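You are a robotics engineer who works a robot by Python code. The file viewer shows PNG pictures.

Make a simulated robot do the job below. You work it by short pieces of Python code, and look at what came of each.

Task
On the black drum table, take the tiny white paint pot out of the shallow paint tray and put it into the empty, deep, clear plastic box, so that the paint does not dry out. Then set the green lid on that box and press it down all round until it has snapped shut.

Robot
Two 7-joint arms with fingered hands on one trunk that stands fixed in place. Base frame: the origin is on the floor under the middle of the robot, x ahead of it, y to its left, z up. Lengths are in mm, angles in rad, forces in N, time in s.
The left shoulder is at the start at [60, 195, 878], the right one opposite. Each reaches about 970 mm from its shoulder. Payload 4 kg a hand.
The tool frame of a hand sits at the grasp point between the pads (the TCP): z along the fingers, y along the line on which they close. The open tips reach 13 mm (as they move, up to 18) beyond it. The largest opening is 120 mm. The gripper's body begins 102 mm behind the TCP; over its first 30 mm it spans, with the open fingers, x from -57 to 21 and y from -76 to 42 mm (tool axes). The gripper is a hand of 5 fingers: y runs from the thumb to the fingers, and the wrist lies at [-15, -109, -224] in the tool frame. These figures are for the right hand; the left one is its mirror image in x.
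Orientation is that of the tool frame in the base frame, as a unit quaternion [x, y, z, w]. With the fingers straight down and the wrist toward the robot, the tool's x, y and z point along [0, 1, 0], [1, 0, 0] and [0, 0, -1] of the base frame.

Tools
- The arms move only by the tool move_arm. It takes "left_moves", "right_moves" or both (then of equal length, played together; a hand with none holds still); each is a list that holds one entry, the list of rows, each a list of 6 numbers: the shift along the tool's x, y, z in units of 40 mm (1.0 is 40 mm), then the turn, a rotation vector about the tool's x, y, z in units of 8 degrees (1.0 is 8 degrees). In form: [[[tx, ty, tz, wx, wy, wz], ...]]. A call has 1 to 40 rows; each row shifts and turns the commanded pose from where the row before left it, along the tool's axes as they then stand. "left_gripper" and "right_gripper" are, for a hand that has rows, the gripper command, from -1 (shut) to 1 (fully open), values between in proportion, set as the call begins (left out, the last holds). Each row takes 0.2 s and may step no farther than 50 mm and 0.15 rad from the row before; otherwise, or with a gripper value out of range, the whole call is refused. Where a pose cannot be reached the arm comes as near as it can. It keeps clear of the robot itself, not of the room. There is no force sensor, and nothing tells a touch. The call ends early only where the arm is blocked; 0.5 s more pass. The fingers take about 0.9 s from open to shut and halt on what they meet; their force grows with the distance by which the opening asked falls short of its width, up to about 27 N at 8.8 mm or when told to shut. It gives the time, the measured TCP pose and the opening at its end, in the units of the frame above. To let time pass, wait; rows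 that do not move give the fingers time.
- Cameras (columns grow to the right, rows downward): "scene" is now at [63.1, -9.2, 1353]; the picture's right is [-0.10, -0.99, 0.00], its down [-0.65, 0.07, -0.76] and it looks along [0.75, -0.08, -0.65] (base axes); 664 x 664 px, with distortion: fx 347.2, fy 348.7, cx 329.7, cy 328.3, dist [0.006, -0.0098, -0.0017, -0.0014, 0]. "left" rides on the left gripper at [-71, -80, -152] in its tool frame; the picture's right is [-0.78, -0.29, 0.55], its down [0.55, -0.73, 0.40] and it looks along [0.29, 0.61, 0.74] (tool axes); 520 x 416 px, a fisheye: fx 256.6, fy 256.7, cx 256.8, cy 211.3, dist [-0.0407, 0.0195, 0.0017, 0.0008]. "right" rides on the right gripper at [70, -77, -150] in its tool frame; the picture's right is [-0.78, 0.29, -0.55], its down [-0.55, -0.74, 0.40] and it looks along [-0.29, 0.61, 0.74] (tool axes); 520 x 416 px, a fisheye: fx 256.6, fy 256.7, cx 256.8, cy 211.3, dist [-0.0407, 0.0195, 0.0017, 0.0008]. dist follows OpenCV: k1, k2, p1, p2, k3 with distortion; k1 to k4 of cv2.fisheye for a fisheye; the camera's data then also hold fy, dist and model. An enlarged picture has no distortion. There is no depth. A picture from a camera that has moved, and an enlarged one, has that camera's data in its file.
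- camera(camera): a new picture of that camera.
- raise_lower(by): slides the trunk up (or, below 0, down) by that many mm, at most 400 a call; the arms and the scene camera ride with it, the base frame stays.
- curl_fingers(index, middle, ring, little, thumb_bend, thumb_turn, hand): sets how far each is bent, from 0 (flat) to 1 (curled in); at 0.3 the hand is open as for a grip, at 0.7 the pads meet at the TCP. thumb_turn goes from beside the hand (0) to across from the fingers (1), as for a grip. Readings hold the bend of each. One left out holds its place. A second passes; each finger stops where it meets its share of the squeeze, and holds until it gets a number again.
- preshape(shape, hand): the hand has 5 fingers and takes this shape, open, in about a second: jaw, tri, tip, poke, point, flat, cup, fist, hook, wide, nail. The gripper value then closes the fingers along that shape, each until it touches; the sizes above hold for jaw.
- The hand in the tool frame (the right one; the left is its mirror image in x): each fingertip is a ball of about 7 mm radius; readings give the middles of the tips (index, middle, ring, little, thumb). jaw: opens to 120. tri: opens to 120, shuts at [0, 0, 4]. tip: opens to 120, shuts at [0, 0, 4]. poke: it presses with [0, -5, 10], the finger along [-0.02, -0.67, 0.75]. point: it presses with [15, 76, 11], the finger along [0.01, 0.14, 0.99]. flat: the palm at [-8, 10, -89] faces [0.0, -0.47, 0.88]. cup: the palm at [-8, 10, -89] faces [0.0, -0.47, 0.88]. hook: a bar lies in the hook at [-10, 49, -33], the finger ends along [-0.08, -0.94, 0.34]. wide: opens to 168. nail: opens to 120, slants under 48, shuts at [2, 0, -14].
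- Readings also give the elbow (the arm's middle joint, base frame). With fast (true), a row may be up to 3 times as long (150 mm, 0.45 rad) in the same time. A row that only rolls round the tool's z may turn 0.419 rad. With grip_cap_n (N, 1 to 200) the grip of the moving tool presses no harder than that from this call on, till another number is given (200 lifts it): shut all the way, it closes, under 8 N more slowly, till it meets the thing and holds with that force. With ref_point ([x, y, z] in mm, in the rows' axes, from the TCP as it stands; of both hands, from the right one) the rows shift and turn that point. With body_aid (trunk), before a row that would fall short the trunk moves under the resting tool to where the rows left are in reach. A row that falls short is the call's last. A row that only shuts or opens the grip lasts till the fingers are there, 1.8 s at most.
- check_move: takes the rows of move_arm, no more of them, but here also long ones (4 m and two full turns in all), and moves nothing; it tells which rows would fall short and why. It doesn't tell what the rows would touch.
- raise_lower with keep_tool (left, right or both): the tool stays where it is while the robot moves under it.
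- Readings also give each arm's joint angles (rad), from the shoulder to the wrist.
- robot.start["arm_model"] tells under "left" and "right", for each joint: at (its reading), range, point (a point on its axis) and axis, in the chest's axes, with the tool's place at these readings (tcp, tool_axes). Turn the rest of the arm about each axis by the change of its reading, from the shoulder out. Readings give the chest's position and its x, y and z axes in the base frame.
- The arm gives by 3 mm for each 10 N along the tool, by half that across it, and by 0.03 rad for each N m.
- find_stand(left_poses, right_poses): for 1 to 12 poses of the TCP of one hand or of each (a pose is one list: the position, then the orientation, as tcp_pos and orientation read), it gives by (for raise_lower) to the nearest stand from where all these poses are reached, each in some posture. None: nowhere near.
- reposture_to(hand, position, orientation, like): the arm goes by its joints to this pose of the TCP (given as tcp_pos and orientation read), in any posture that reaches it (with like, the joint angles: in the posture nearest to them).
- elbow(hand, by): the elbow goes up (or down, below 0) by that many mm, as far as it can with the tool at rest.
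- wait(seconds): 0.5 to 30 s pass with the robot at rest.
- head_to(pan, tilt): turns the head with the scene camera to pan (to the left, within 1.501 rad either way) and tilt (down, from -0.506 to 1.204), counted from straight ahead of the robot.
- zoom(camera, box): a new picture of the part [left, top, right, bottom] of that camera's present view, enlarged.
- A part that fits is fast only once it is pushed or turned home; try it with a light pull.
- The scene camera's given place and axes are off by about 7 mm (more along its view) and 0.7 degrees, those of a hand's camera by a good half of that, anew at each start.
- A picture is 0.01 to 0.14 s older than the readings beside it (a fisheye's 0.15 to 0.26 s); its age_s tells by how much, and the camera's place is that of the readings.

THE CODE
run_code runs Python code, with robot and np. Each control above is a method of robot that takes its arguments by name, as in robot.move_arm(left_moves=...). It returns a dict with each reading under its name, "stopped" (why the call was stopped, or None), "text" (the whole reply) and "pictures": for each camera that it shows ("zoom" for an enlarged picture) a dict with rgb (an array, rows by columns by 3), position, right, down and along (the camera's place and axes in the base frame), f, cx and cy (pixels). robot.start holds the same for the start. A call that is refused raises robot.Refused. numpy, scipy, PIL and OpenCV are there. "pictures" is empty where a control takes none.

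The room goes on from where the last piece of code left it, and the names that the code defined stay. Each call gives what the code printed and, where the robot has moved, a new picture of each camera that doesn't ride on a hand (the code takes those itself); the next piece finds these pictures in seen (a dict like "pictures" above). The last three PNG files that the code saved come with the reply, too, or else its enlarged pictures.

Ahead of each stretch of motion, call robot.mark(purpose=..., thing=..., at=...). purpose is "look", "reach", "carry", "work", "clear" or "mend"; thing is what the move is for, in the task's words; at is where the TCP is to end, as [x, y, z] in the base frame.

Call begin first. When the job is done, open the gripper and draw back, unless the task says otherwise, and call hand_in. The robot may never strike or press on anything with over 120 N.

Request:
begin()

```text
The code runs in /workdir/runs/start0.
time_s: 0.0
left_tcp_pos: [645.7, 267.1, 767.0]
left_orientation: [0.708, 0.707, -0.001, -0.001]
left_opening: 119.7
left_shape: jaw
left_bend: [0.3, 0.3, 0.3, 0.3, 0.3, 0.97]
left_fingertips: [[-6.3, 66.6, 5.2], [10.5, 67.2, 5.0], [27.9, 68.7, -0.3], [42.1, 68.0, -18.3], [0.5, -66.8, 1.6]]
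left_joint angles: [-0.613, 0.525, -0.733, 1.806, 0.082, 0.267, -0.12]
left_elbow: [237.3, 206.5, 1181.0]
right_tcp_pos: [620.5, -269.8, 776.0]
right_orientation: [0.707, 0.707, 0.001, -0.001]
right_opening: 119.6
right_shape: jaw
right_bend: [0.3, 0.3, 0.3, 0.3, 0.3, 0.97]
right_fingertips: [[6.6, 66.2, 4.6], [-10.6, 66.3, 5.0], [-28.4, 68.5, -0.6], [-43.3, 69.6, -18.2], [0.0, -67.0, 2.0]]
right_joint angles: [-0.628, 0.414, -0.709, 1.946, -0.216, 0.218, 0.131]
right_elbow: [209.2, -225.2, 1197.7]
trunk travel left (down, up): [-300.0, 290.0]
chest position: [1.7, 0.8, 877.4]
chest axes: [[1.0, 0.0, -0.0021], [0.0, 1.0, 0.0], [0.0021, 0.0, 1.0]]
head pan, tilt: [-0.099, 0.709]
at 0 s; pictures: scene
```

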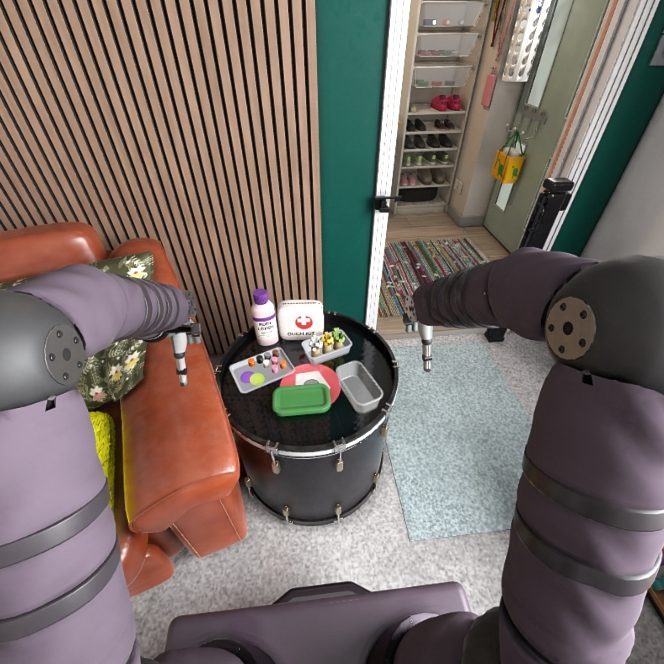

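```python
import json
print(robot.start.keys())
for k,v in robot.start.items():
    if k not in('pictures','text'): print(k,v)
print({k:v for k,v in robot.start['pictures']['scene'].items() if k!='rgb'})
z=robot.zoom(camera='scene',box=[210,270,410,470])
z1=robot.zoom(camera='scene',box=[220,330,310,420])
z2=robot.zoom(camera='scene',box=[270,330,390,450])
print({k:v for k,v in z['pictures']['zoom'].items() if k!='rgb'}, z['pictures']['zoom']['rgb'].shape)
```

```text
dict_keys(['stopped', 'text', 'time_s', 'left_tcp_pos', 'left_orientation', 'left_opening', 'left_shape', 'left_bend', 'left_fingertips', 'left_joint angles', 'left_elbow', 'right_tcp_pos', 'right_orientation', 'right_opening', 'right_shape', 'right_bend', 'right_fingertips', 'right_joint angles', 'right_elbow', 'trunk travel left (down, up)', 'chest position', 'chest axes', 'head pan, tilt', 'pictures', 'arm_model'])
stopped None
time_s 0.0
left_tcp_pos [645.7, 267.1, 767.0]
left_orientation [0.708, 0.707, -0.001, -0.001]
left_opening 119.7
left_shape jaw
left_bend [0.3, 0.3, 0.3, 0.3, 0.3, 0.97]
left_fingertips [[-6.3, 66.6, 5.2], [10.5, 67.2, 5.0], [27.9, 68.7, -0.3], [42.1, 68.0, -18.3], [0.5, -66.8, 1.6]]
left_joint angles [-0.613, 0.525, -0.733, 1.806, 0.082, 0.267, -0.12]
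left_elbow [237.3, 206.5, 1181.0]
right_tcp_pos [620.5, -269.8, 776.0]
right_orientation [0.707, 0.707, 0.001, -0.001]
right_opening 119.6
right_shape jaw
right_bend [0.3, 0.3, 0.3, 0.3, 0.3, 0.97]
right_fingertips [[6.6, 66.2, 4.6], [-10.6, 66.3, 5.0], [-28.4, 68.5, -0.6], [-43.3, 69.6, -18.2], [0.0, -67.0, 2.0]]
right_joint angles [-0.628, 0.414, -0.709, 1.946, -0.216, 0.218, 0.131]
right_elbow [209.2, -225.2, 1197.7]
trunk travel left (down, up) [-300.0, 290.0]
chest position [1.7, 0.8, 877.4]
chest axes [[1.0, 0.0, -0.0021], [0.0, 1.0, 0.0], [0.0021, 0.0, 1.0]]
head pan, tilt [-0.099, 0.709]
arm_model {'left': {'at': [-0.61296, 0.52534, -0.73286, 1.80589, 0.08221, 0.26704, -0.12025], 'range': [[-2.25147, 2.25147], [-1.46608, 2.05949], [-2.56563, 2.56563], [0.03491, 2.56563], [-2.86234, 2.86234], [-2.00713, 2.00713], [-3.00197, 3.00197]], 'point': [[58.5, 137.7, -155.7], [58.2, 194.7, 0.4], [101.3, 197.4, 96.8], [236.4, 205.2, 306.5], [348.9, 210.0, 267.2], [533.1, 282.0, 115.7], [575.4, 282.0, 60.0]], 'axis': [[-0.002, 0.3429, 0.9394], [0.5759, 0.7683, -0.2793], [-0.4083, -0.0257, -0.9125], [-0.0458, 0.9989, -0.0076], [-0.7916, -0.0316, 0.6103], [-0.0956, 0.9928, -0.0727], [-0.6043, 0.0001, 0.7968]], 'slides': [False, False, False, False, False, False, False], 'tcp': [642.4, 267.0, -107.6], 'tool_axes': [[-0.0001, 1.0, -0.0002], [1.0, 0.0001, 0.0031], [0.0031, -0.0002, -1.0]]}, 'right': {'at': [-0.62762, 0.41347, -0.70808, 1.94622, -0.21694, 0.21834, 0.1316], 'range': [[-2.25147, 2.25147], [-1.46608, 2.05949], [-2.56563, 2.56563], [0.03491, 2.56563], [-2.86234, 2.86234], [-2.00713, 2.00713], [-3.00197, 3.00197]], 'point': [[58.5, -137.6, -155.7], [58.2, -194.6, 0.4], [92.3, -204.4, 100.0], [207.7, -227.3, 320.0], [318.2, -227.5, 275.1], [508.1, -285.0, 124.5], [550.4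, -285.0, 68.7]], 'axis': [[0.002, 0.3429, -0.9394], [-0.5878, 0.7604, 0.2763], [0.3233, -0.0923, 0.9418], [0.0358, 0.9957, 0.0853], [0.7612, 0.0282, -0.6479], [-0.1045, 0.9913, -0.0797], [0.6045, -0.0003, -0.7966]], 'slides': [False, False, False, False, False, False, False], 'tcp': [617.5, -270.1, -98.8], 'tool_axes': [[0.0001, 1.0, -0.0003], [1.0, -0.0001, 0.0034], [0.0034, -0.0003, -1.0]]}}
{'position': array([  63.1,   -9.2, 1353. ]), 'right': array([-9.98e-02, -9.95e-01,  2.00e-04]), 'down': array([-0.649 ,  0.065 , -0.7581]), 'along': array([ 0.7543, -0.0758, -0.6522]), 'f': 347.2, 'cx': 329.7, 'cy': 328.3, 'fy': 348.7, 'dist': array([ 0.006 , -0.0098, -0.0017, -0.0014,  0.    ]), 'model': 'radial', 'age_s': 0.03}
{'position': array([  63.1,   -9.2, 1353. ]), 'right': array([-9.98e-02, -9.95e-01,  2.00e-04]), 'down': array([-0.649 ,  0.065 , -0.7581]), 'along': array([ 0.7543, -0.0758, -0.6522]), 'f': 1152.6, 'cx': 396.7, 'cy': 193.4, 'age_s': 0.03} (664, 664, 3)
at 0 s; pictures: 002_zoom.png, 003_zoom.png, 004_zoom.png
```

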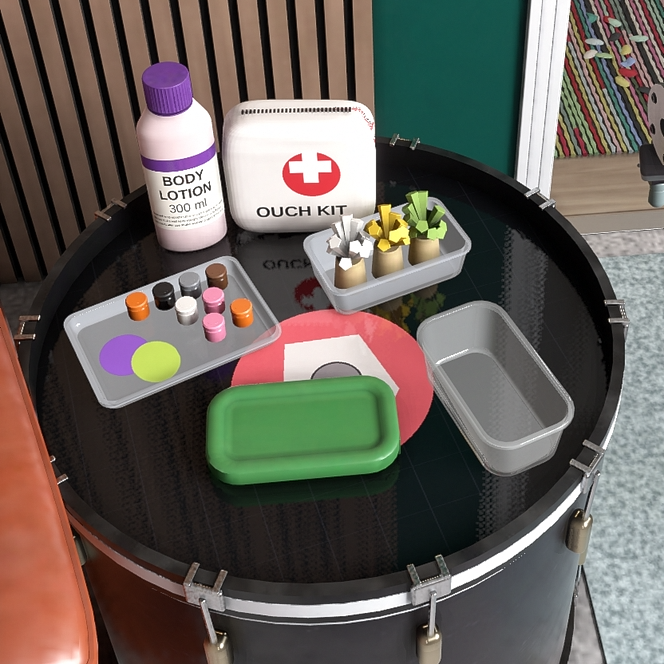

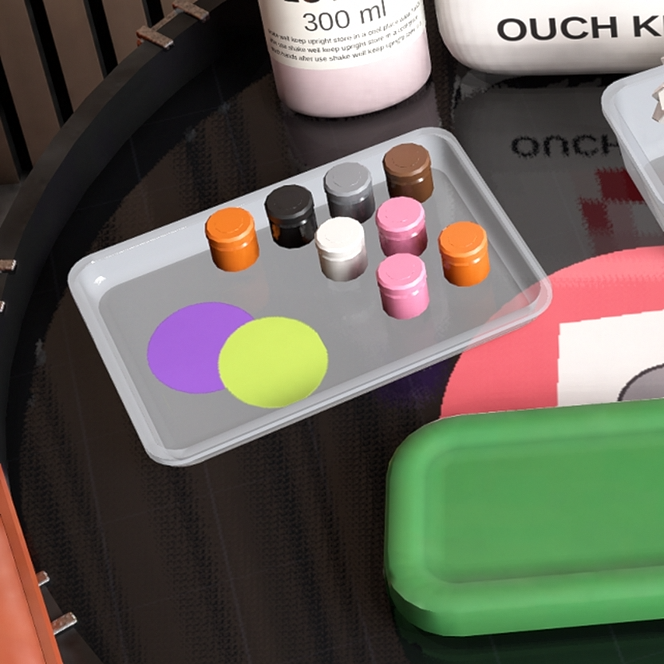

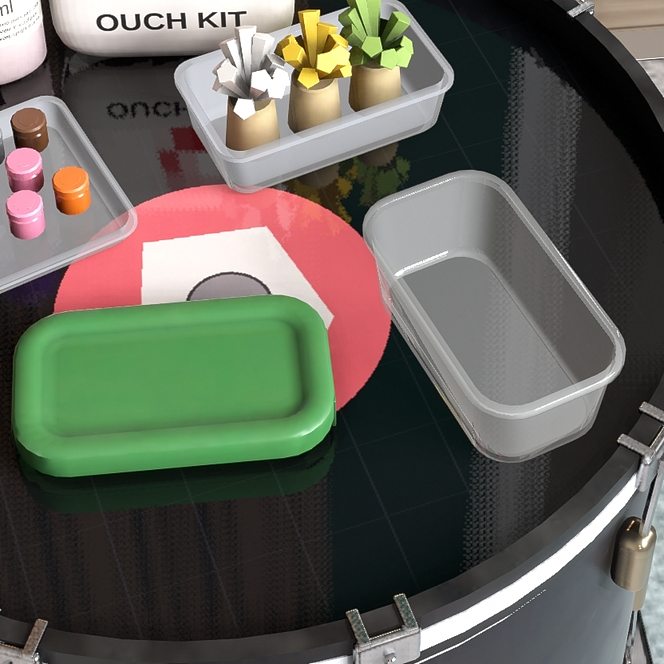

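```python
from PIL import Image
import cv2
S0=robot.start['pictures']['scene']
Z0,Z1,Z2=[q['pictures']['zoom'] for q in (z,z1,z2)]
L0=robot.camera(camera='left')['pictures']['left']
R0=robot.camera(camera='right')['pictures']['right']
for n,p in (('L0',L0),('R0',R0)):
    print({k:v for k,v in p.items() if k!='rgb'})
    Image.fromarray(p['rgb']).resize((1040,832),Image.LANCZOS).save(n+'.png')
```

```text
{'position': array([566.2, 195.5, 919.1]), 'right': array([-0.2912, -0.7852, -0.5465]), 'down': array([-0.7359,  0.5489, -0.3966]), 'along': array([ 0.6113,  0.2866, -0.7377]), 'f': 256.6, 'cx': 256.8, 'cy': 211.3, 'fy': 256.7, 'dist': array([-0.0407,  0.0195,  0.0017,  0.0008]), 'model': 'fisheye', 'age_s': 0.19}
{'position': array([ 544. , -201.6,  926.6]), 'right': array([ 0.2914, -0.784 ,  0.5482]), 'down': array([-0.7351, -0.5502, -0.3962]), 'along': array([ 0.6123, -0.2875, -0.7366]), 'f': 256.6, 'cx': 256.8, 'cy': 211.3, 'fy': 256.7, 'dist': array([-0.0407,  0.0195,  0.0017,  0.0008]), 'model': 'fisheye', 'age_s': 0.186}
at 0 s; pictures: L0.png, R0.png
```

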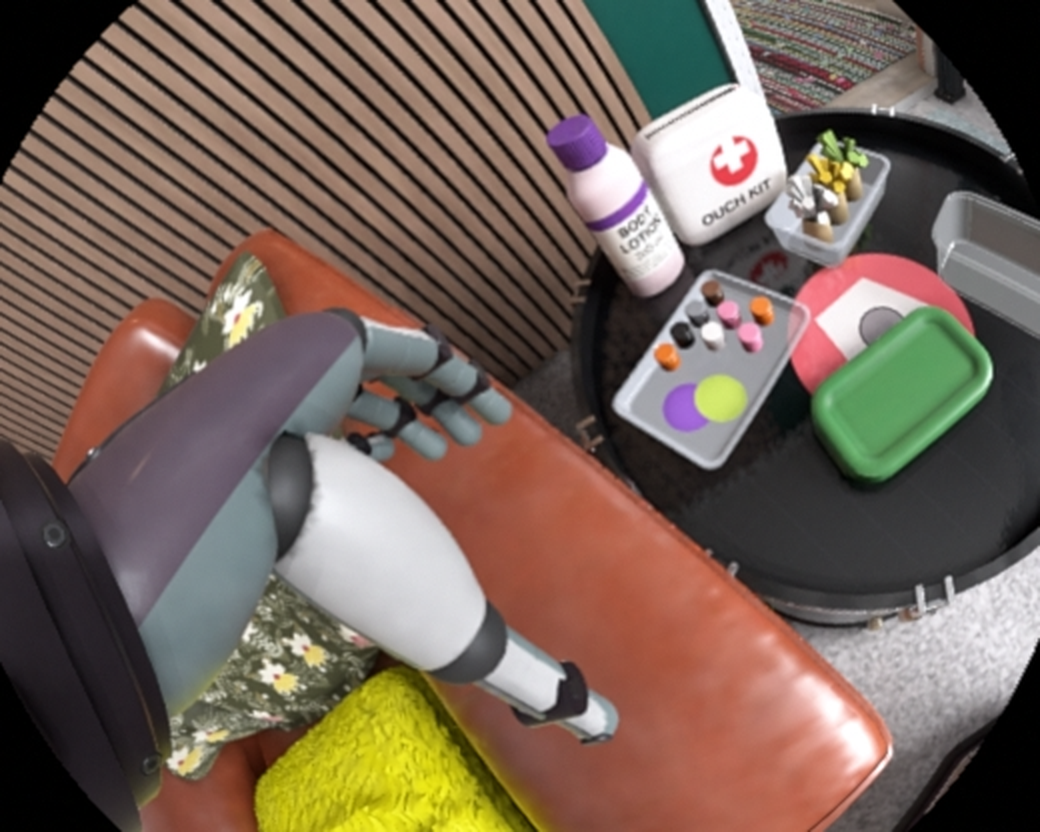

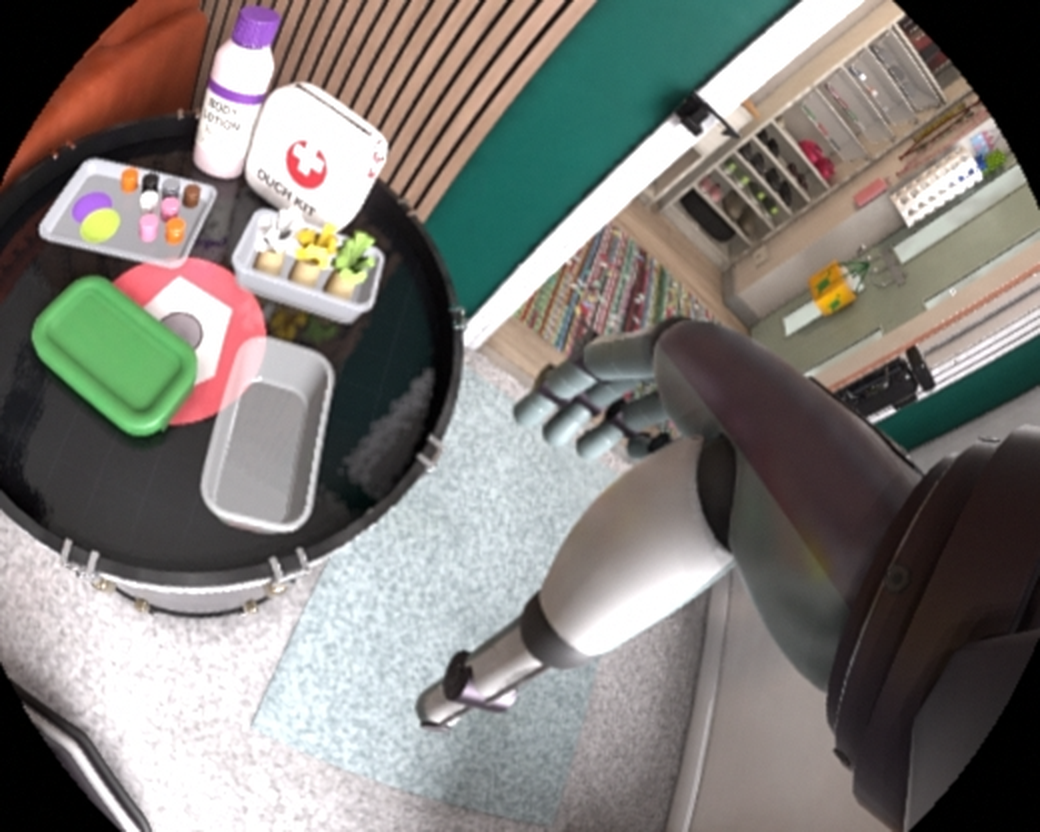

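```python
def zm(cam,box):
    p=robot.zoom(camera=cam,box=box)['pictures']['zoom']
    print(cam,box,{k:(np.round(v,4) if not isinstance(v,str) else v) for k,v in p.items() if k!='rgb'},p['rgb'].shape)
    return p
ZL1=zm('left',[300,125,415,240])
ZR1=zm('right',[15,55,115,155])
ZS1=zm('scene',[235,340,295,400])
```

```text
left [300, 125, 415, 240] {'position': array([566.2, 195.5, 919.1]), 'right': array([-0.2912, -0.7852, -0.5465]), 'down': array([-0.7359,  0.5489, -0.3966]), 'along': array([ 0.6113,  0.2866, -0.7377]), 'f': np.float64(884.1), 'cx': np.float64(-151.5), 'cy': np.float64(384.7), 'age_s': np.float64(0.19)} (520, 520, 3)
right [15, 55, 115, 155] {'position': array([ 544. , -201.6,  926.6]), 'right': array([ 0.2914, -0.784 ,  0.5482]), 'down': array([-0.7351, -0.5502, -0.3962]), 'along': array([ 0.6123, -0.2875, -0.7366]), 'f': np.float64(275.0), 'cx': np.float64(589.6), 'cy': np.float64(589.6), 'age_s': np.float64(0.186)} (520, 520, 3)
scene [235, 340, 295, 400] {'position': array([  63.1,   -9.2, 1353. ]), 'right': array([-9.98e-02, -9.95e-01,  2.00e-04]), 'down': array([-0.649 ,  0.065 , -0.7581]), 'along': array([ 0.7543, -0.0758, -0.6522]), 'f': np.float64(3848.8), 'cx': np.float64(1048.5), 'cy': np.float64(-128.6), 'age_s': np.float64(0.03)} (664, 664, 3)
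at 0 s; pictures: 007_zoom.png, 008_zoom.png, 009_zoom.png
```

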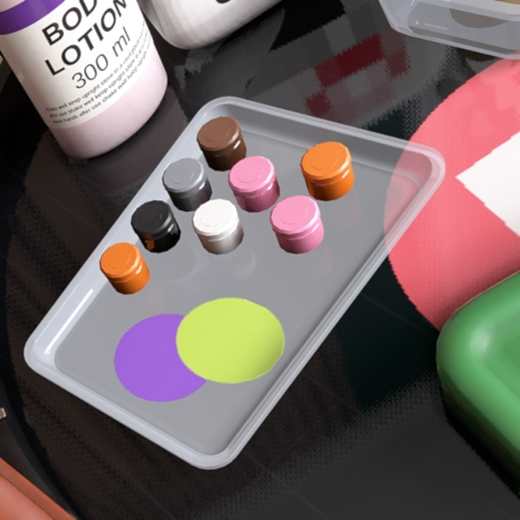

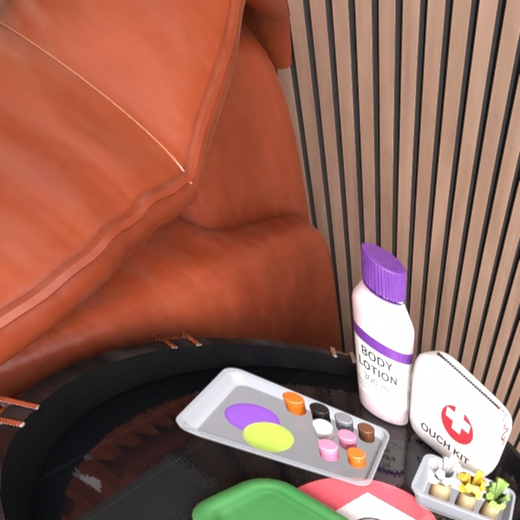

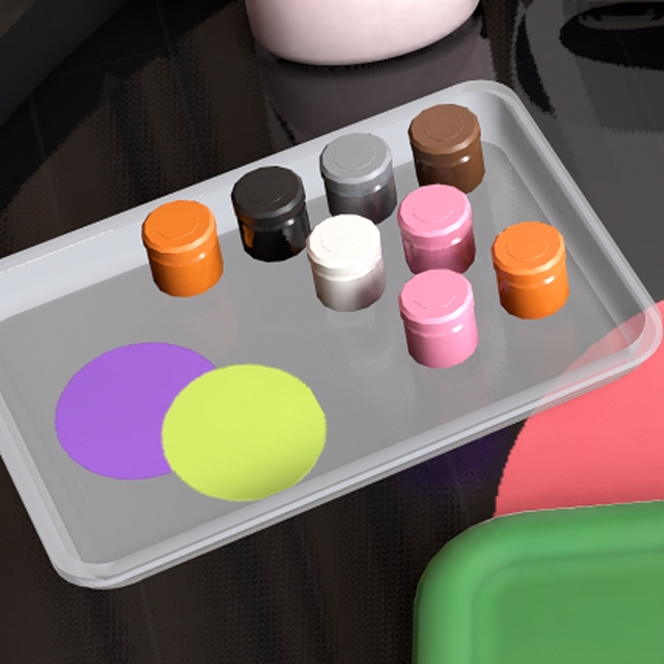

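```python
np.set_printoptions(precision=2,suppress=True,linewidth=150)
def ray(p,u,v):
    fy=p.get('fy',p['f'])
    if 'dist' in p and p.get('model')=='fisheye':
        K=np.array([[p['f'],0,p['cx']],[0,fy,p['cy']],[0,0,1.]])
        x,y=cv2.fisheye.undistortPoints(np.array([[[u,v]]],float),K,np.array(p['dist'],float))[0,0]
    elif 'dist' in p:
        K=np.array([[p['f'],0,p['cx']],[0,fy,p['cy']],[0,0,1.]])
        x,y=cv2.undistortPoints(np.array([[[u,v]]],float),K,np.array(p['dist'],float))[0,0]
    else:
        x,y=(u-p['cx'])/p['f'],(v-p['cy'])/fy
    d=x*p['right']+y*p['down']+p['along']
    return np.array(p['position'],float),d/np.linalg.norm(d)
def proj(p,X):
    X=np.atleast_2d(np.array(X,float))-p['position']
    c=np.stack([X@p['right'],X@p['down'],X@p['along']],1)
    fy=p.get('fy',p['f'])
    K=np.array([[p['f'],0,p['cx']],[0,fy,p['cy']],[0,0,1.]])
    if 'dist' in p and p.get('model')=='fisheye':
        return cv2.fisheye.projectPoints(c[None].copy(),np.zeros(3),np.zeros(3),K,np.array(p['dist'],float))[0][0]
    if 'dist' in p:
        return cv2.projectPoints(c,np.zeros(3),np.zeros(3),K,np.array(p['dist'],float))[0][:,0]
    return np.stack([c[:,0]/c[:,2]*p['f']+p['cx'],c[:,1]/c[:,2]*fy+p['cy']],1)
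def tri(obs):
    A=np.zeros((3,3));b=np.zeros(3);rs=[]
    for p,u,v in obs:
        o,d=ray(p,u,v);M=np.eye(3)-np.outer(d,d);A+=M;b+=M@o;rs.append((o,d))
    X=np.linalg.solve(A,b)
    return X,np.array([np.linalg.norm(np.cross(X-o,d)) for o,d in rs])
def onz(p,u,v,z):
    o,d=ray(p,u,v);return o+d*(z-o[2])/d[2]
pots={'white':[(344,238),(215,217),(321.5,424.5)],'black':[(267,190),(152,218),(319,407.5)],'gray':[(355,156),(184,175),(343,418)],
'brown':[(444,127),(219,133),(367,428)],'pink1':[(434,208),(252,173),(346.5,434)],'pink2':[(436,293),(296,214),(328,444)],'or1':[(178,223),(121,260),(293,397.5)],'or2':[(529,246),(326,159),(356,453)]}
for k,(s,l,r) in pots.items():
    print(k,*tri([(ZS1,*s),(ZL1,*l),(ZR1,*r)]),'| LR',*tri([(ZL1,*l),(ZR1,*r)]),'|SL',*tri([(ZS1,*s),(ZL1,*l)]))
print('lime',*tri([(ZS1,243.5,432),(ZL1,230,340),(ZR1,268,436)]))
ZL2=zm('left',[385,130,515,260])
ZR2=zm('right',[80,155,200,275])
ZR3=zm('right',[10,120,115,225])
```

```text
white [859.24 123.71 518.28] [17.03  9.81  9.1 ] | LR [859.59 128.81 504.03] [0.68 0.68] |SL [855.17 124.65 530.17] [13.02 13.02]
black [883.39 147.76 516.65] [16.9   9.91  8.62] | LR [884.03 153.21 502.78] [0.3 0.3] |SL [877.4  148.11 529.94] [13.05 13.05]
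gray [894.84 121.79 516.4 ] [17.31  9.26  9.53] | LR [894.9  126.45 503.17] [1.07 1.07] |SL [894.25 122.43 524.16] [13.01 13.01]
brown [906.96  94.94 514.63] [16.9   9.17  8.78] | LR [906.44  98.64 502.57] [0.51 0.51] |SL [907.95  95.53 520.04] [12.86 12.86]
pink1 [869.85  97.17 518.16] [16.42  9.64  8.15] | LR [869.67 101.28 505.39] [0.08 0.08] |SL [868.37  98.14 526.13] [12.78 12.78]
pink2 [834.65  95.52 518.79] [16.24 10.32  7.63] | LR [834.54  99.65 505.  ] [0.62 0.62] |SL [829.35  97.21 531.52] [12.87 12.87]
or1 [871.29 173.1  517.1 ] [17.16 10.12  9.08] | LR [872.47 179.41 501.91] [0.46 0.46] |SL [857.55 172.47 540.01] [12.97 12.97]
or2 [851.49  68.63 517.72] [16.53  9.29  8.79] | LR [851.04  72.12 504.65] [0.59 0.59] |SL [850.77  70.01 525.48] [12.61 12.61]
lime [805.22 152.42 498.66] [15.87 10.55  8.35]
left [385, 130, 515, 260] {'position': array([566.2, 195.5, 919.1]), 'right': array([-0.29, -0.79, -0.55]), 'down': array([-0.74,  0.55, -0.4 ]), 'along': array([ 0.61,  0.29, -0.74]), 'f': np.float64(432.2), 'cx': np.float64(-239.0), 'cy': np.float64(310.6), 'age_s': np.float64(0.19)} (520, 520, 3)
right [80, 155, 200, 275] {'position': array([ 544. , -201.6,  926.6]), 'right': array([ 0.29, -0.78,  0.55]), 'down': array([-0.74, -0.55, -0.4 ]), 'along': array([ 0.61, -0.29, -0.74]), 'f': np.float64(811.5), 'cx': np.float64(703.1), 'cy': np.float64(244.3), 'age_s': np.float64(0.186)} (520, 520, 3)
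right [10, 120, 115, 225] {'position': array([ 544. , -201.6,  926.6]), 'right': array([ 0.29, -0.78,  0.55]), 'down': array([-0.74, -0.55, -0.4 ]), 'along': array([ 0.61, -0.29, -0.74]), 'f': np.float64(526.8), 'cx': np.float64(849.4), 'cy': np.float64(395.1), 'age_s': np.float64(0.186)} (520, 520, 3)
at 0 s; pictures: 010_zoom.png, 011_zoom.png, 012_zoom.png
```

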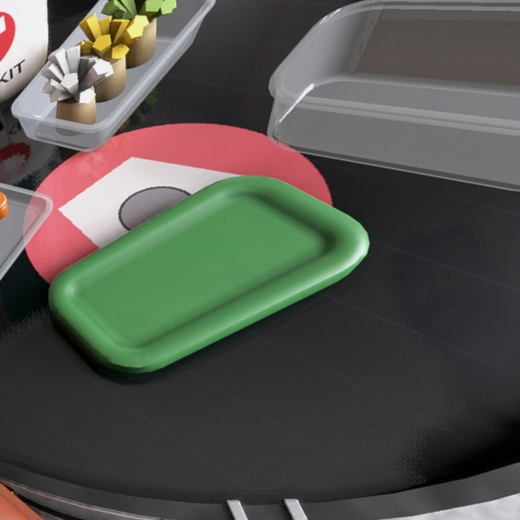

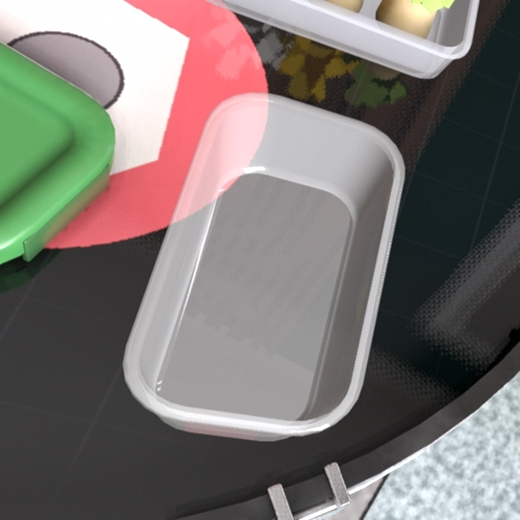

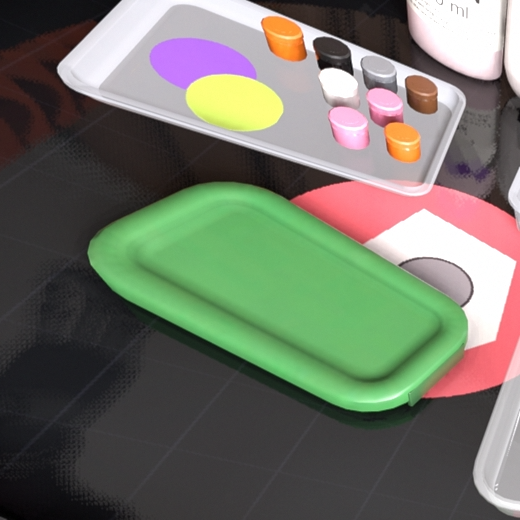

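```python
from scipy.spatial.transform import Rotation as Rot
def pose(r,h):
    return np.array(r[h+'_tcp_pos'],float),Rot.from_quat(r[h+'_orientation']).as_matrix()
def tips(r,h):
    p,R=pose(r,h);return p+np.array(r[h+'_fingertips'])@R.T
def draw(p,pts,name,scale=1,rad=None,lines=()):
    im=p['rgb'].copy()
    im=cv2.resize(im,None,fx=scale,fy=scale,interpolation=cv2.INTER_CUBIC)
    f=lambda q:((q+0.5)*scale-0.5)
    for X in pts:
        q=f(proj(p,X)[0])
        if np.abs(q).max()>1e4: continue
        cv2.drawMarker(im,(int(round(q[0])),int(round(q[1]))),(255,0,0),cv2.MARKER_CROSS,8,1)
        if rad:
            d=(np.array(X)-p['position'])@p['along']
            cv2.circle(im,(int(round(q[0])),int(round(q[1]))),int(rad/d*p['f']*scale),(255,255,0),1)
    for ln in lines:
        q=f(proj(p,ln))
        cv2.polylines(im,[np.round(q*16).astype(np.int32)],False,(255,0,0),1,cv2.LINE_AA,4)
    if name: Image.fromarray(im).save(name)
    return im
r0=robot.start
print(proj(S0,tips(r0,'left')),proj(S0,tips(r0,'right')))
ZSl=zm('scene',[145,315,225,395]);ZSr=zm('scene',[385,300,465,380])
draw(ZSl,tips(r0,'left'),'a.png',rad=7);draw(ZSr,tips(r0,'right'),'b.png',rad=7)
a=draw(L0,tips(r0,'left'),None,2);b=draw(R0,tips(r0,'right'),None,2)
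Image.fromarray(np.hstack([a[300:800,300:750],b[300:800,300:750]])).save('c.png')
```

```text
[[193.98 346.41]
 [186.98 346.64]
 [179.2  345.12]
 [170.94 340.24]
 [178.18 387.94]] [[405.71 336.16]
 [412.37 335.8 ]
 [419.41 333.08]
 [426.36 327.05]
 [424.71 375.35]]
scene [145, 315, 225, 395] {'position': array([  63.1,   -9.2, 1353. ]), 'right': array([-0.1 , -0.99,  0.  ]), 'down': array([-0.65,  0.07, -0.76]), 'along': array([ 0.75, -0.08, -0.65]), 'f': np.float64(2891.7), 'cx': np.float64(1534.3), 'cy': np.float64(110.1), 'age_s': np.float64(0.03)} (664, 664, 3)
scene [385, 300, 465, 380] {'position': array([  63.1,   -9.2, 1353. ]), 'right': array([-0.1 , -0.99,  0.  ]), 'down': array([-0.65,  0.07, -0.76]), 'along': array([ 0.75, -0.08, -0.65]), 'f': np.float64(2873.6), 'cx': np.float64(-457.6), 'cy': np.float64(234.5), 'age_s': np.float64(0.03)} (664, 664, 3)
at 0 s; pictures: a.png, b.png, c.png
```

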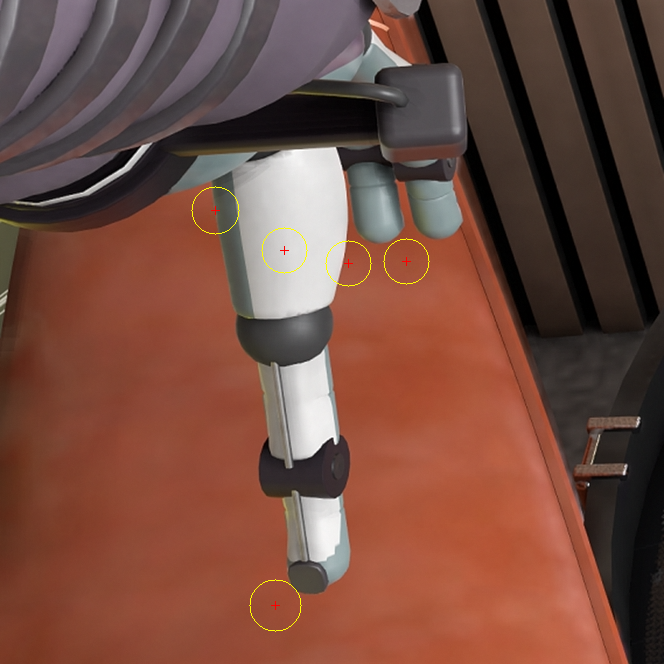

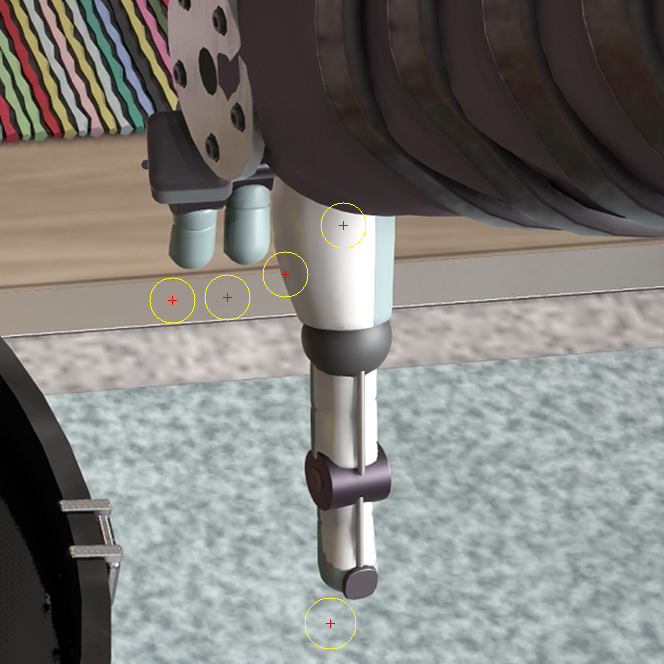

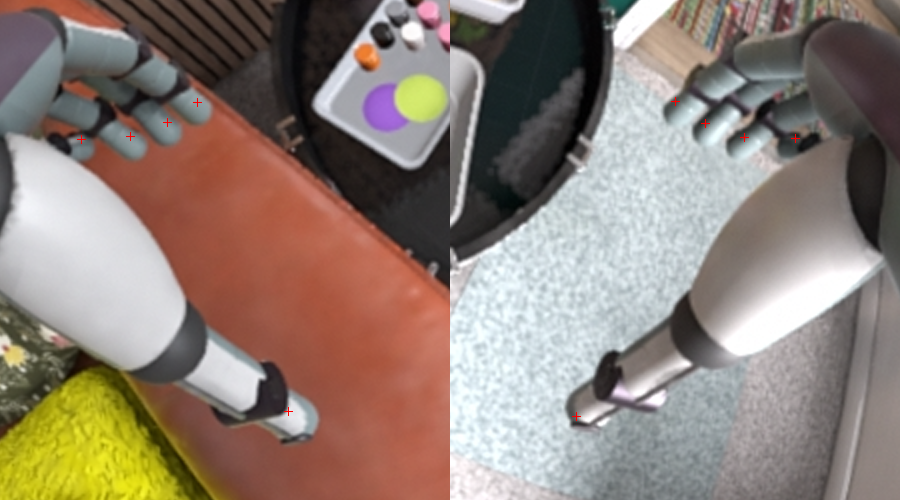

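```python
ZLf=zm('left',[190,165,270,245]);ZLt=zm('left',[255,320,325,390])
ZRf=zm('right',[245,165,325,245]);ZRt=zm('right',[190,315,260,385])
a=draw(ZLf,tips(r0,'left'),None,rad=7);b=draw(ZLt,tips(r0,'left'),None,rad=7)
Image.fromarray(np.hstack([a,b])).save('a.png')
a=draw(ZRf,tips(r0,'right'),None,rad=7);b=draw(ZRt,tips(r0,'right'),None,rad=7)
Image.fromarray(np.hstack([a,b])).save('b.png')
```

```text
left [190, 165, 270, 245] {'position': array([566.2, 195.5, 919.1]), 'right': array([-0.29, -0.79, -0.55]), 'down': array([-0.74,  0.55, -0.4 ]), 'along': array([ 0.61,  0.29, -0.74]), 'f': np.float64(1608.8), 'cx': np.float64(435.6), 'cy': np.float64(301.7), 'age_s': np.float64(0.19)} (520, 520, 3)
left [255, 320, 325, 390] {'position': array([566.2, 195.5, 919.1]), 'right': array([-0.29, -0.79, -0.55]), 'down': array([-0.74,  0.55, -0.4 ]), 'along': array([ 0.61,  0.29, -0.74]), 'f': np.float64(1209.5), 'cx': np.float64(60.9), 'cy': np.float64(-549.5), 'age_s': np.float64(0.19)} (520, 520, 3)
right [245, 165, 325, 245] {'position': array([ 544. , -201.6,  926.6]), 'right': array([ 0.29, -0.78,  0.55]), 'down': array([-0.74, -0.55, -0.4 ]), 'along': array([ 0.61, -0.29, -0.74]), 'f': np.float64(1608.8), 'cx': np.float64(74.9), 'cy': np.float64(301.7), 'age_s': np.float64(0.186)} (520, 520, 3)
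right [190, 315, 260, 385] {'position': array([ 544. , -201.6,  926.6]), 'right': array([ 0.29, -0.78,  0.55]), 'down': array([-0.74, -0.55, -0.4 ]), 'along': array([ 0.61, -0.29, -0.74]), 'f': np.float64(1248.4), 'cx': np.float64(453.9), 'cy': np.float64(-537.6), 'age_s': np.float64(0.186)} (520, 520, 3)
at 0 s; pictures: a.png, b.png
```

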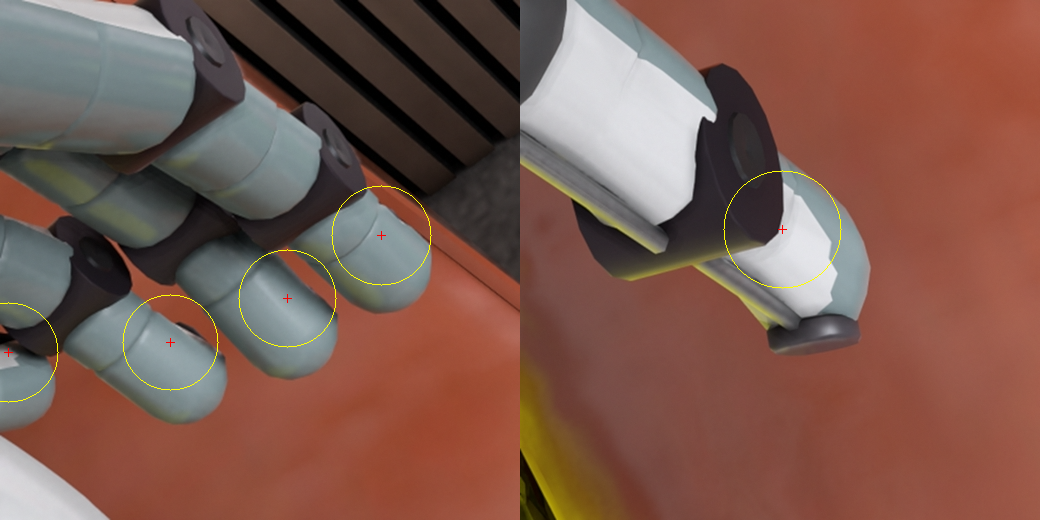

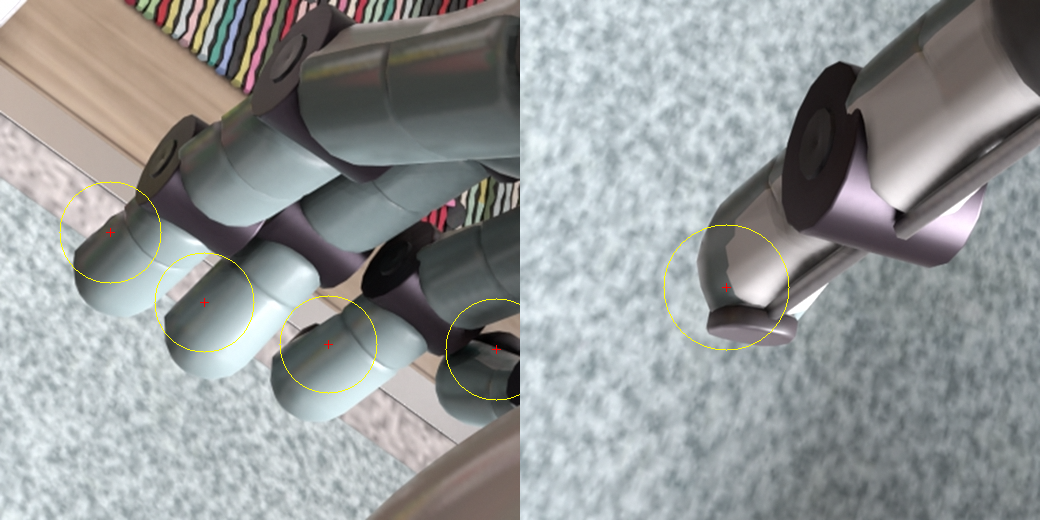

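```python
def grid(p,scale=1,step=50):
    im=cv2.resize(p['rgb'],None,fx=scale,fy=scale,interpolation=cv2.INTER_CUBIC)
    return im
ZS3=zm('scene',[275,295,335,355]);ZL3=zm('left',[330,45,410,125]);ZR4=zm('right',[115,50,195,130])
```

```text
scene [275, 295, 335, 355] {'position': array([  63.1,   -9.2, 1353. ]), 'right': array([-0.1 , -0.99,  0.  ]), 'down': array([-0.65,  0.07, -0.76]), 'along': array([ 0.75, -0.08, -0.65]), 'f': np.float64(3843.5), 'cx': np.float64(605.3), 'cy': np.float64(367.7), 'age_s': np.float64(0.03)} (664, 664, 3)
left [330, 45, 410, 125] {'position': array([566.2, 195.5, 919.1]), 'right': array([-0.29, -0.79, -0.55]), 'down': array([-0.74,  0.55, -0.4 ]), 'along': array([ 0.61,  0.29, -0.74]), 'f': np.float64(928.8), 'cx': np.float64(-278.1), 'cy': np.float64(856.9), 'age_s': np.float64(0.19)} (520, 520, 3)
right [115, 50, 195, 130] {'position': array([ 544. , -201.6,  926.6]), 'right': array([ 0.29, -0.78,  0.55]), 'down': array([-0.74, -0.55, -0.4 ]), 'along': array([ 0.61, -0.29, -0.74]), 'f': np.float64(994.8), 'cx': np.float64(763.1), 'cy': np.float64(854.7), 'age_s': np.float64(0.186)} (520, 520, 3)
at 0 s; pictures: 019_zoom.png, 020_zoom.png, 021_zoom.png
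```

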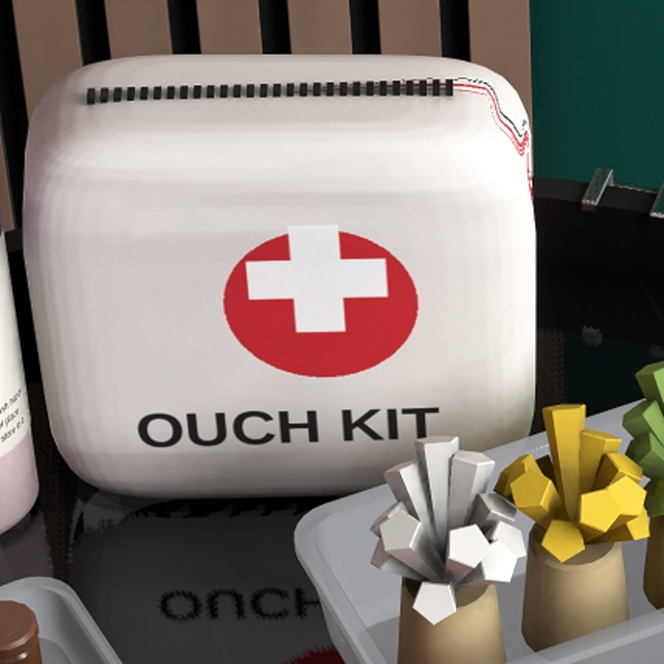

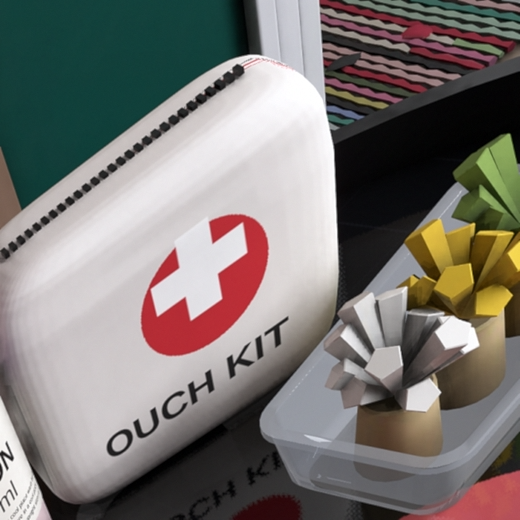

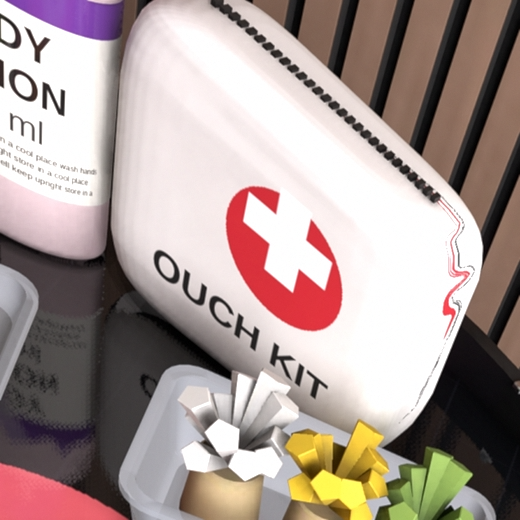

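```python
ZS4=zm('scene',[268,356,338,426]);ZL4=zm('left',[395,120,480,205]);ZR5=zm('right',[50,125,140,215])
```

```text
scene [268, 356, 338, 426] {'position': array([  63.1,   -9.2, 1353. ]), 'right': array([-0.1 , -0.99,  0.  ]), 'down': array([-0.65,  0.07, -0.76]), 'along': array([ 0.75, -0.08, -0.65]), 'f': np.float64(3294.4), 'cx': np.float64(585.0), 'cy': np.float64(-260.8), 'age_s': np.float64(0.03)} (664, 664, 3)
left [395, 120, 480, 205] {'position': array([566.2, 195.5, 919.1]), 'right': array([-0.29, -0.79, -0.55]), 'down': array([-0.74,  0.55, -0.4 ]), 'along': array([ 0.61,  0.29, -0.74]), 'f': np.float64(730.9), 'cx': np.float64(-442.6), 'cy': np.float64(466.7), 'age_s': np.float64(0.19)} (520, 520, 3)
right [50, 125, 140, 215] {'position': array([ 544. , -201.6,  926.6]), 'right': array([ 0.29, -0.78,  0.55]), 'down': array([-0.74, -0.55, -0.4 ]), 'along': array([ 0.61, -0.29, -0.74]), 'f': np.float64(805.1), 'cx': np.float64(917.4), 'cy': np.float64(443.4), 'age_s': np.float64(0.186)} (520, 520, 3)
at 0 s; pictures: 022_zoom.png, 023_zoom.png, 024_zoom.png
```

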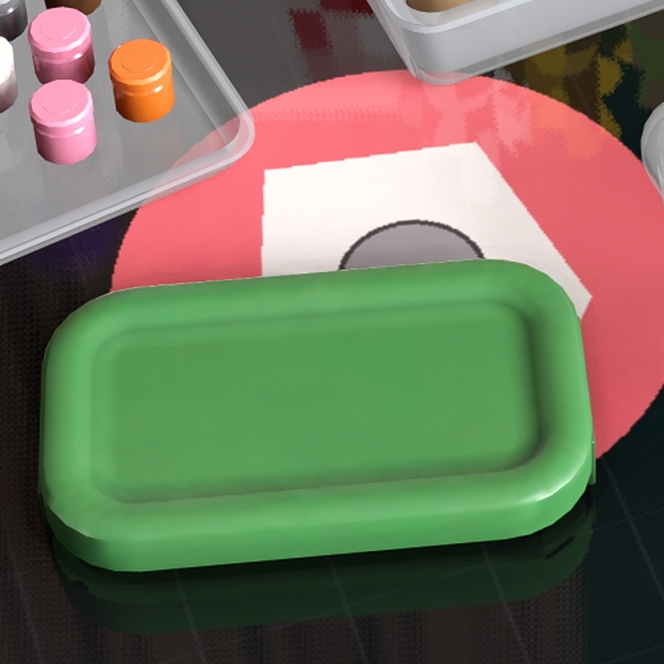

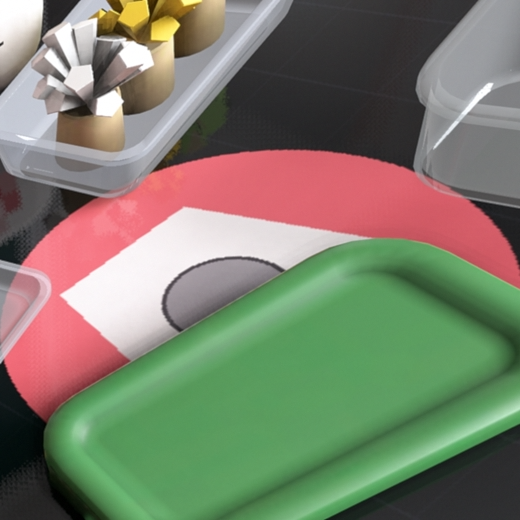

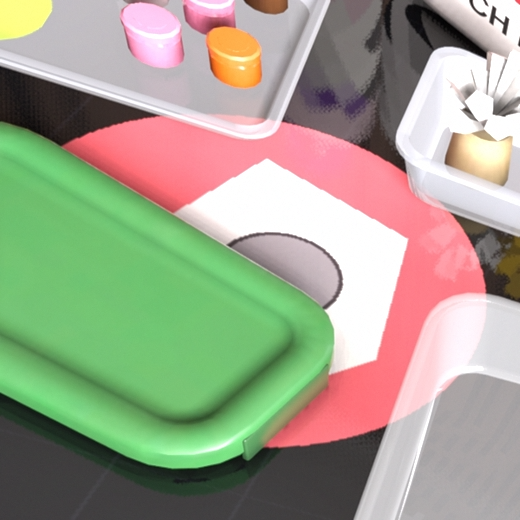

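```python
from scipy.optimize import least_squares
# each picture is tagged with its camera
def tag(p,c): p['cam']=c;return p
for p in (S0,Z0,Z1,Z2,ZS1,ZS3,ZS4,ZSl,ZSr): tag(p,'scene')
for p in (L0,ZL1,ZL2,ZL3,ZL4,ZLf,ZLt): tag(p,'left')
for p in (R0,ZR1,ZR2,ZR3,ZR4,ZR5,ZRf,ZRt): tag(p,'right')
CAL={c:np.zeros(6) for c in('scene','left','right')}
def cor(p,cal=None):
    cal=CAL if cal is None else cal
    e=cal[p['cam']]
    M=np.stack([p['right'],p['down'],p['along']],1)
    U,_,Vt=np.linalg.svd(M);M=U@Vt
    M2=M@Rot.from_rotvec(e[3:]).as_matrix()
    q=dict(p);q['position']=np.array(p['position'])+M@e[:3];q['right'],q['down'],q['along']=M2.T
    return q
feats={k:[(ZS1,*s),(ZL1,*l),(ZR1,*r)] for k,(s,l,r) in pots.items()}
feats['lime']=[(ZS1,243.5,432),(ZL1,230,340),(ZR1,268,436)]
feats['pA']=[(ZS4,264,170),(ZL4,60,295),(ZR5,267,158)]
feats['pB']=[(ZS4,477,142),(ZL4,184,207),(ZR5,408,239)]
feats['pC']=[(ZS4,592,297),(ZR5,377,360)]
for i,(s,l,r) in enumerate(zip([(245,262),(247,299),(297,332),(345,331),(387,295),(386,258)],[(151,289),(157,316),(191,320),(223,299),(247,252),(243,223)],[(249,192),(243,221),(264,268),(292,293),(324,291),(332,262)])):
    feats['x%d'%i]=[(ZS3,*s),(ZL3,*l),(ZR4,*r)]
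feats['zip']=[(ZS3,452,87),(ZL3,242,68),(ZR4,438,199)]
tl,tr=tips(r0,'left'),tips(r0,'right')
known=[(ZSl,436,214,tl[0],.8),(ZSl,378,217,tl[1],.8),(ZSl,322,565,tl[4],1.2),(ZSr,191,246,tr[0],.8),(ZSr,247,241,tr[1],.8),(ZSr,345,571,tr[4],1.2),
(ZLf,383,265,tl[0],.7),(ZLf,290,331,tl[1],.7),(ZLf,181,377,tl[2],.7),(ZLt,298,272,tl[4],1.2),
(ZRf,120,271,tr[0],.7),(ZRf,211,333,tr[1],.7),(ZRf,317,375,tr[2],.7),(ZRt,228,280,tr[4],1.2)]
def perp(p,u,v,X):
    o,d=ray(p,u,v);a=np.cross(d,p['down']);a/=np.linalg.norm(a);b=np.cross(d,a)
    return np.array([(X-o)@a,(X-o)@b])
def solve(feats,known,flat=(),verbose=True):
    names=list(feats)
    def unpack(x): return {c:x[6*i:6*i+6]*np.array([1,1,1,.001,.001,.001]) for i,c in enumerate(('scene','left','right'))}
    def res(x):
        cal=unpack(x);out=[];cache={};P={}
        def C(p):
            if id(p) not in cache: cache[id(p)]=cor(p,cal)
            return cache[id(p)]
        for k in names:
            ob=[(C(p),u,v) for p,u,v in feats[k]]
            X,_=tri(ob);P[k]=X
            for p,u,v in ob: out+=list(perp(p,u,v,X)/0.5)
        for p,u,v,X,s in known: out+=list(perp(C(p),u,v,X)/s)
        for g in flat:
            zz=np.array([P[k][2] for k in g]);out+=list((zz-zz.mean())/0.5)
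        out+=list(x[:6]/np.array([6,6,9,10,10,10]))+list(x[6:12]/np.array([3,3,4,6,6,6]))+list(x[12:]/np.array([3,3,4,6,6,6]))
        return np.array(out)
    s=least_squares(res,np.zeros(18),diff_step=None,x_scale=1.0)
    cal=unpack(s.x)
    if verbose:
        print('cost',s.cost,len(s.fun));print(s.x.reshape(3,6));print('sd',np.sqrt(np.diag(np.linalg.inv(s.jac.T@s.jac))).reshape(3,6))
        for k in names: print(k,*tri([(cor(p,cal),u,v) for p,u,v in feats[k]]))
        for p,u,v,X,sg in known: print(p['cam'],perp(cor(p,cal),u,v,X))
    return cal
CAL=solve(feats,known,flat=[list(pots),['pA','pB','pC']])
```

```text
cost 41.620186446472815 169
[[ -1.94  -0.03  -4.76 -17.05  -5.07   4.52]
 [ -2.32  -3.29   2.81   5.1    5.33   4.53]
 [ -0.97  -4.07  -9.04   3.16  -1.06   3.77]]
sd [[2.8  2.67 1.11 3.03 2.86 1.2 ]
 [0.91 0.89 1.5  3.3  3.47 1.95]
 [0.83 0.82 1.48 2.88 3.03 1.5 ]]
white [851.44 128.78 522.87] [0.59 0.42 0.59]
black [874.63 152.24 522.17] [0.16 0.22 0.16]
gray [885.59 126.46 522.12] [0.43 0.26 0.65]
brown [897.16  99.81 520.62] [0.29 0.3  0.27]
pink1 [861.54 102.38 523.04] [0.34 0.23 0.49]
pink2 [827.68 101.11 522.48] [0.15 0.65 0.71]
or1 [863.17 177.5  522.23] [0.46 0.08 0.39]
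or2 [843.98  74.32 521.68] [0.16 0.27 0.35]
lime [799.71 158.16 500.99] [0.42 0.45 0.23]
pA [812.2   34.44 496.29] [0.1 0.1 0.2]
pB [817.45 -38.77 495.82] [0.36 0.28 0.26]
pC [746.64 -71.9  495.08] [0.02 0.02]
x0 [961.08  18.31 603.73] [0.28 0.27 0.12]
x1 [961.04  18.58 588.96] [0.38 0.4  0.25]
x2 [959.54   4.64 575.61] [0.33 0.29 0.1 ]
x3 [958.27 -10.36 575.23] [0.11 0.04 0.14]
x4 [957.97 -23.97 588.72] [0.25 0.25 0.49]
x5 [957.93 -24.02 603.87] [0.23 0.28 0.29]
zip [985.78 -48.06 646.  ] [0.36 0.35 0.32]
scene [-0.37 -0.44]
scene [-0.53 -0.2 ]
scene [2.11 2.48]
scene [ 0.23 -0.46]
scene [ 0.51 -1.03]
scene [-0.72  0.85]
left [-0.67 -0.25]
left [-0.44  0.15]
left [0.9  0.32]
left [ 1.62 -0.96]
right [0.42 0.4 ]
right [ 0.48 -0.23]
right [-1.43  0.06]
right [-0.58  0.26]
at 0 s; pictures: none, as the robot has not moved
```

```python
ZS5=tag(zm('scene',[325,352,395,422]),'scene')
ZL5=tag(zm('left',[455,85,520,180]),'left')
ZR6=tag(zm('right',[92,163,185,270]),'right')
```

```text
scene [325, 352, 395, 422] {'position': array([  63.1,   -9.2, 1353. ]), 'right': array([-0.1 , -0.99,  0.  ]), 'down': array([-0.65,  0.07, -0.76]), 'along': array([ 0.75, -0.08, -0.65]), 'f': np.float64(3286.5), 'cx': np.float64(44.4), 'cy': np.float64(-222.0), 'age_s': np.float64(0.03)} (664, 664, 3)
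left [455, 85, 520, 180] {'position': array([566.2, 195.5, 919.1]), 'right': array([-0.29, -0.79, -0.55]), 'down': array([-0.74,  0.55, -0.4 ]), 'along': array([ 0.61,  0.29, -0.74]), 'f': np.float64(261.9), 'cx': np.float64(-41.9), 'cy': np.float64(561.6), 'age_s': np.float64(0.19)} (520, 520, 3)
right [92, 163, 185, 270] {'position': array([ 544. , -201.6,  926.6]), 'right': array([ 0.29, -0.78,  0.55]), 'down': array([-0.74, -0.55, -0.4 ]), 'along': array([ 0.61, -0.29, -0.74]), 'f': np.float64(1030.4), 'cx': np.float64(810.4), 'cy': np.float64(233.5), 'age_s': np.float64(0.186)} (520, 520, 3)
at 0 s; pictures: 025_zoom.png, 026_zoom.png, 027_zoom.png
```

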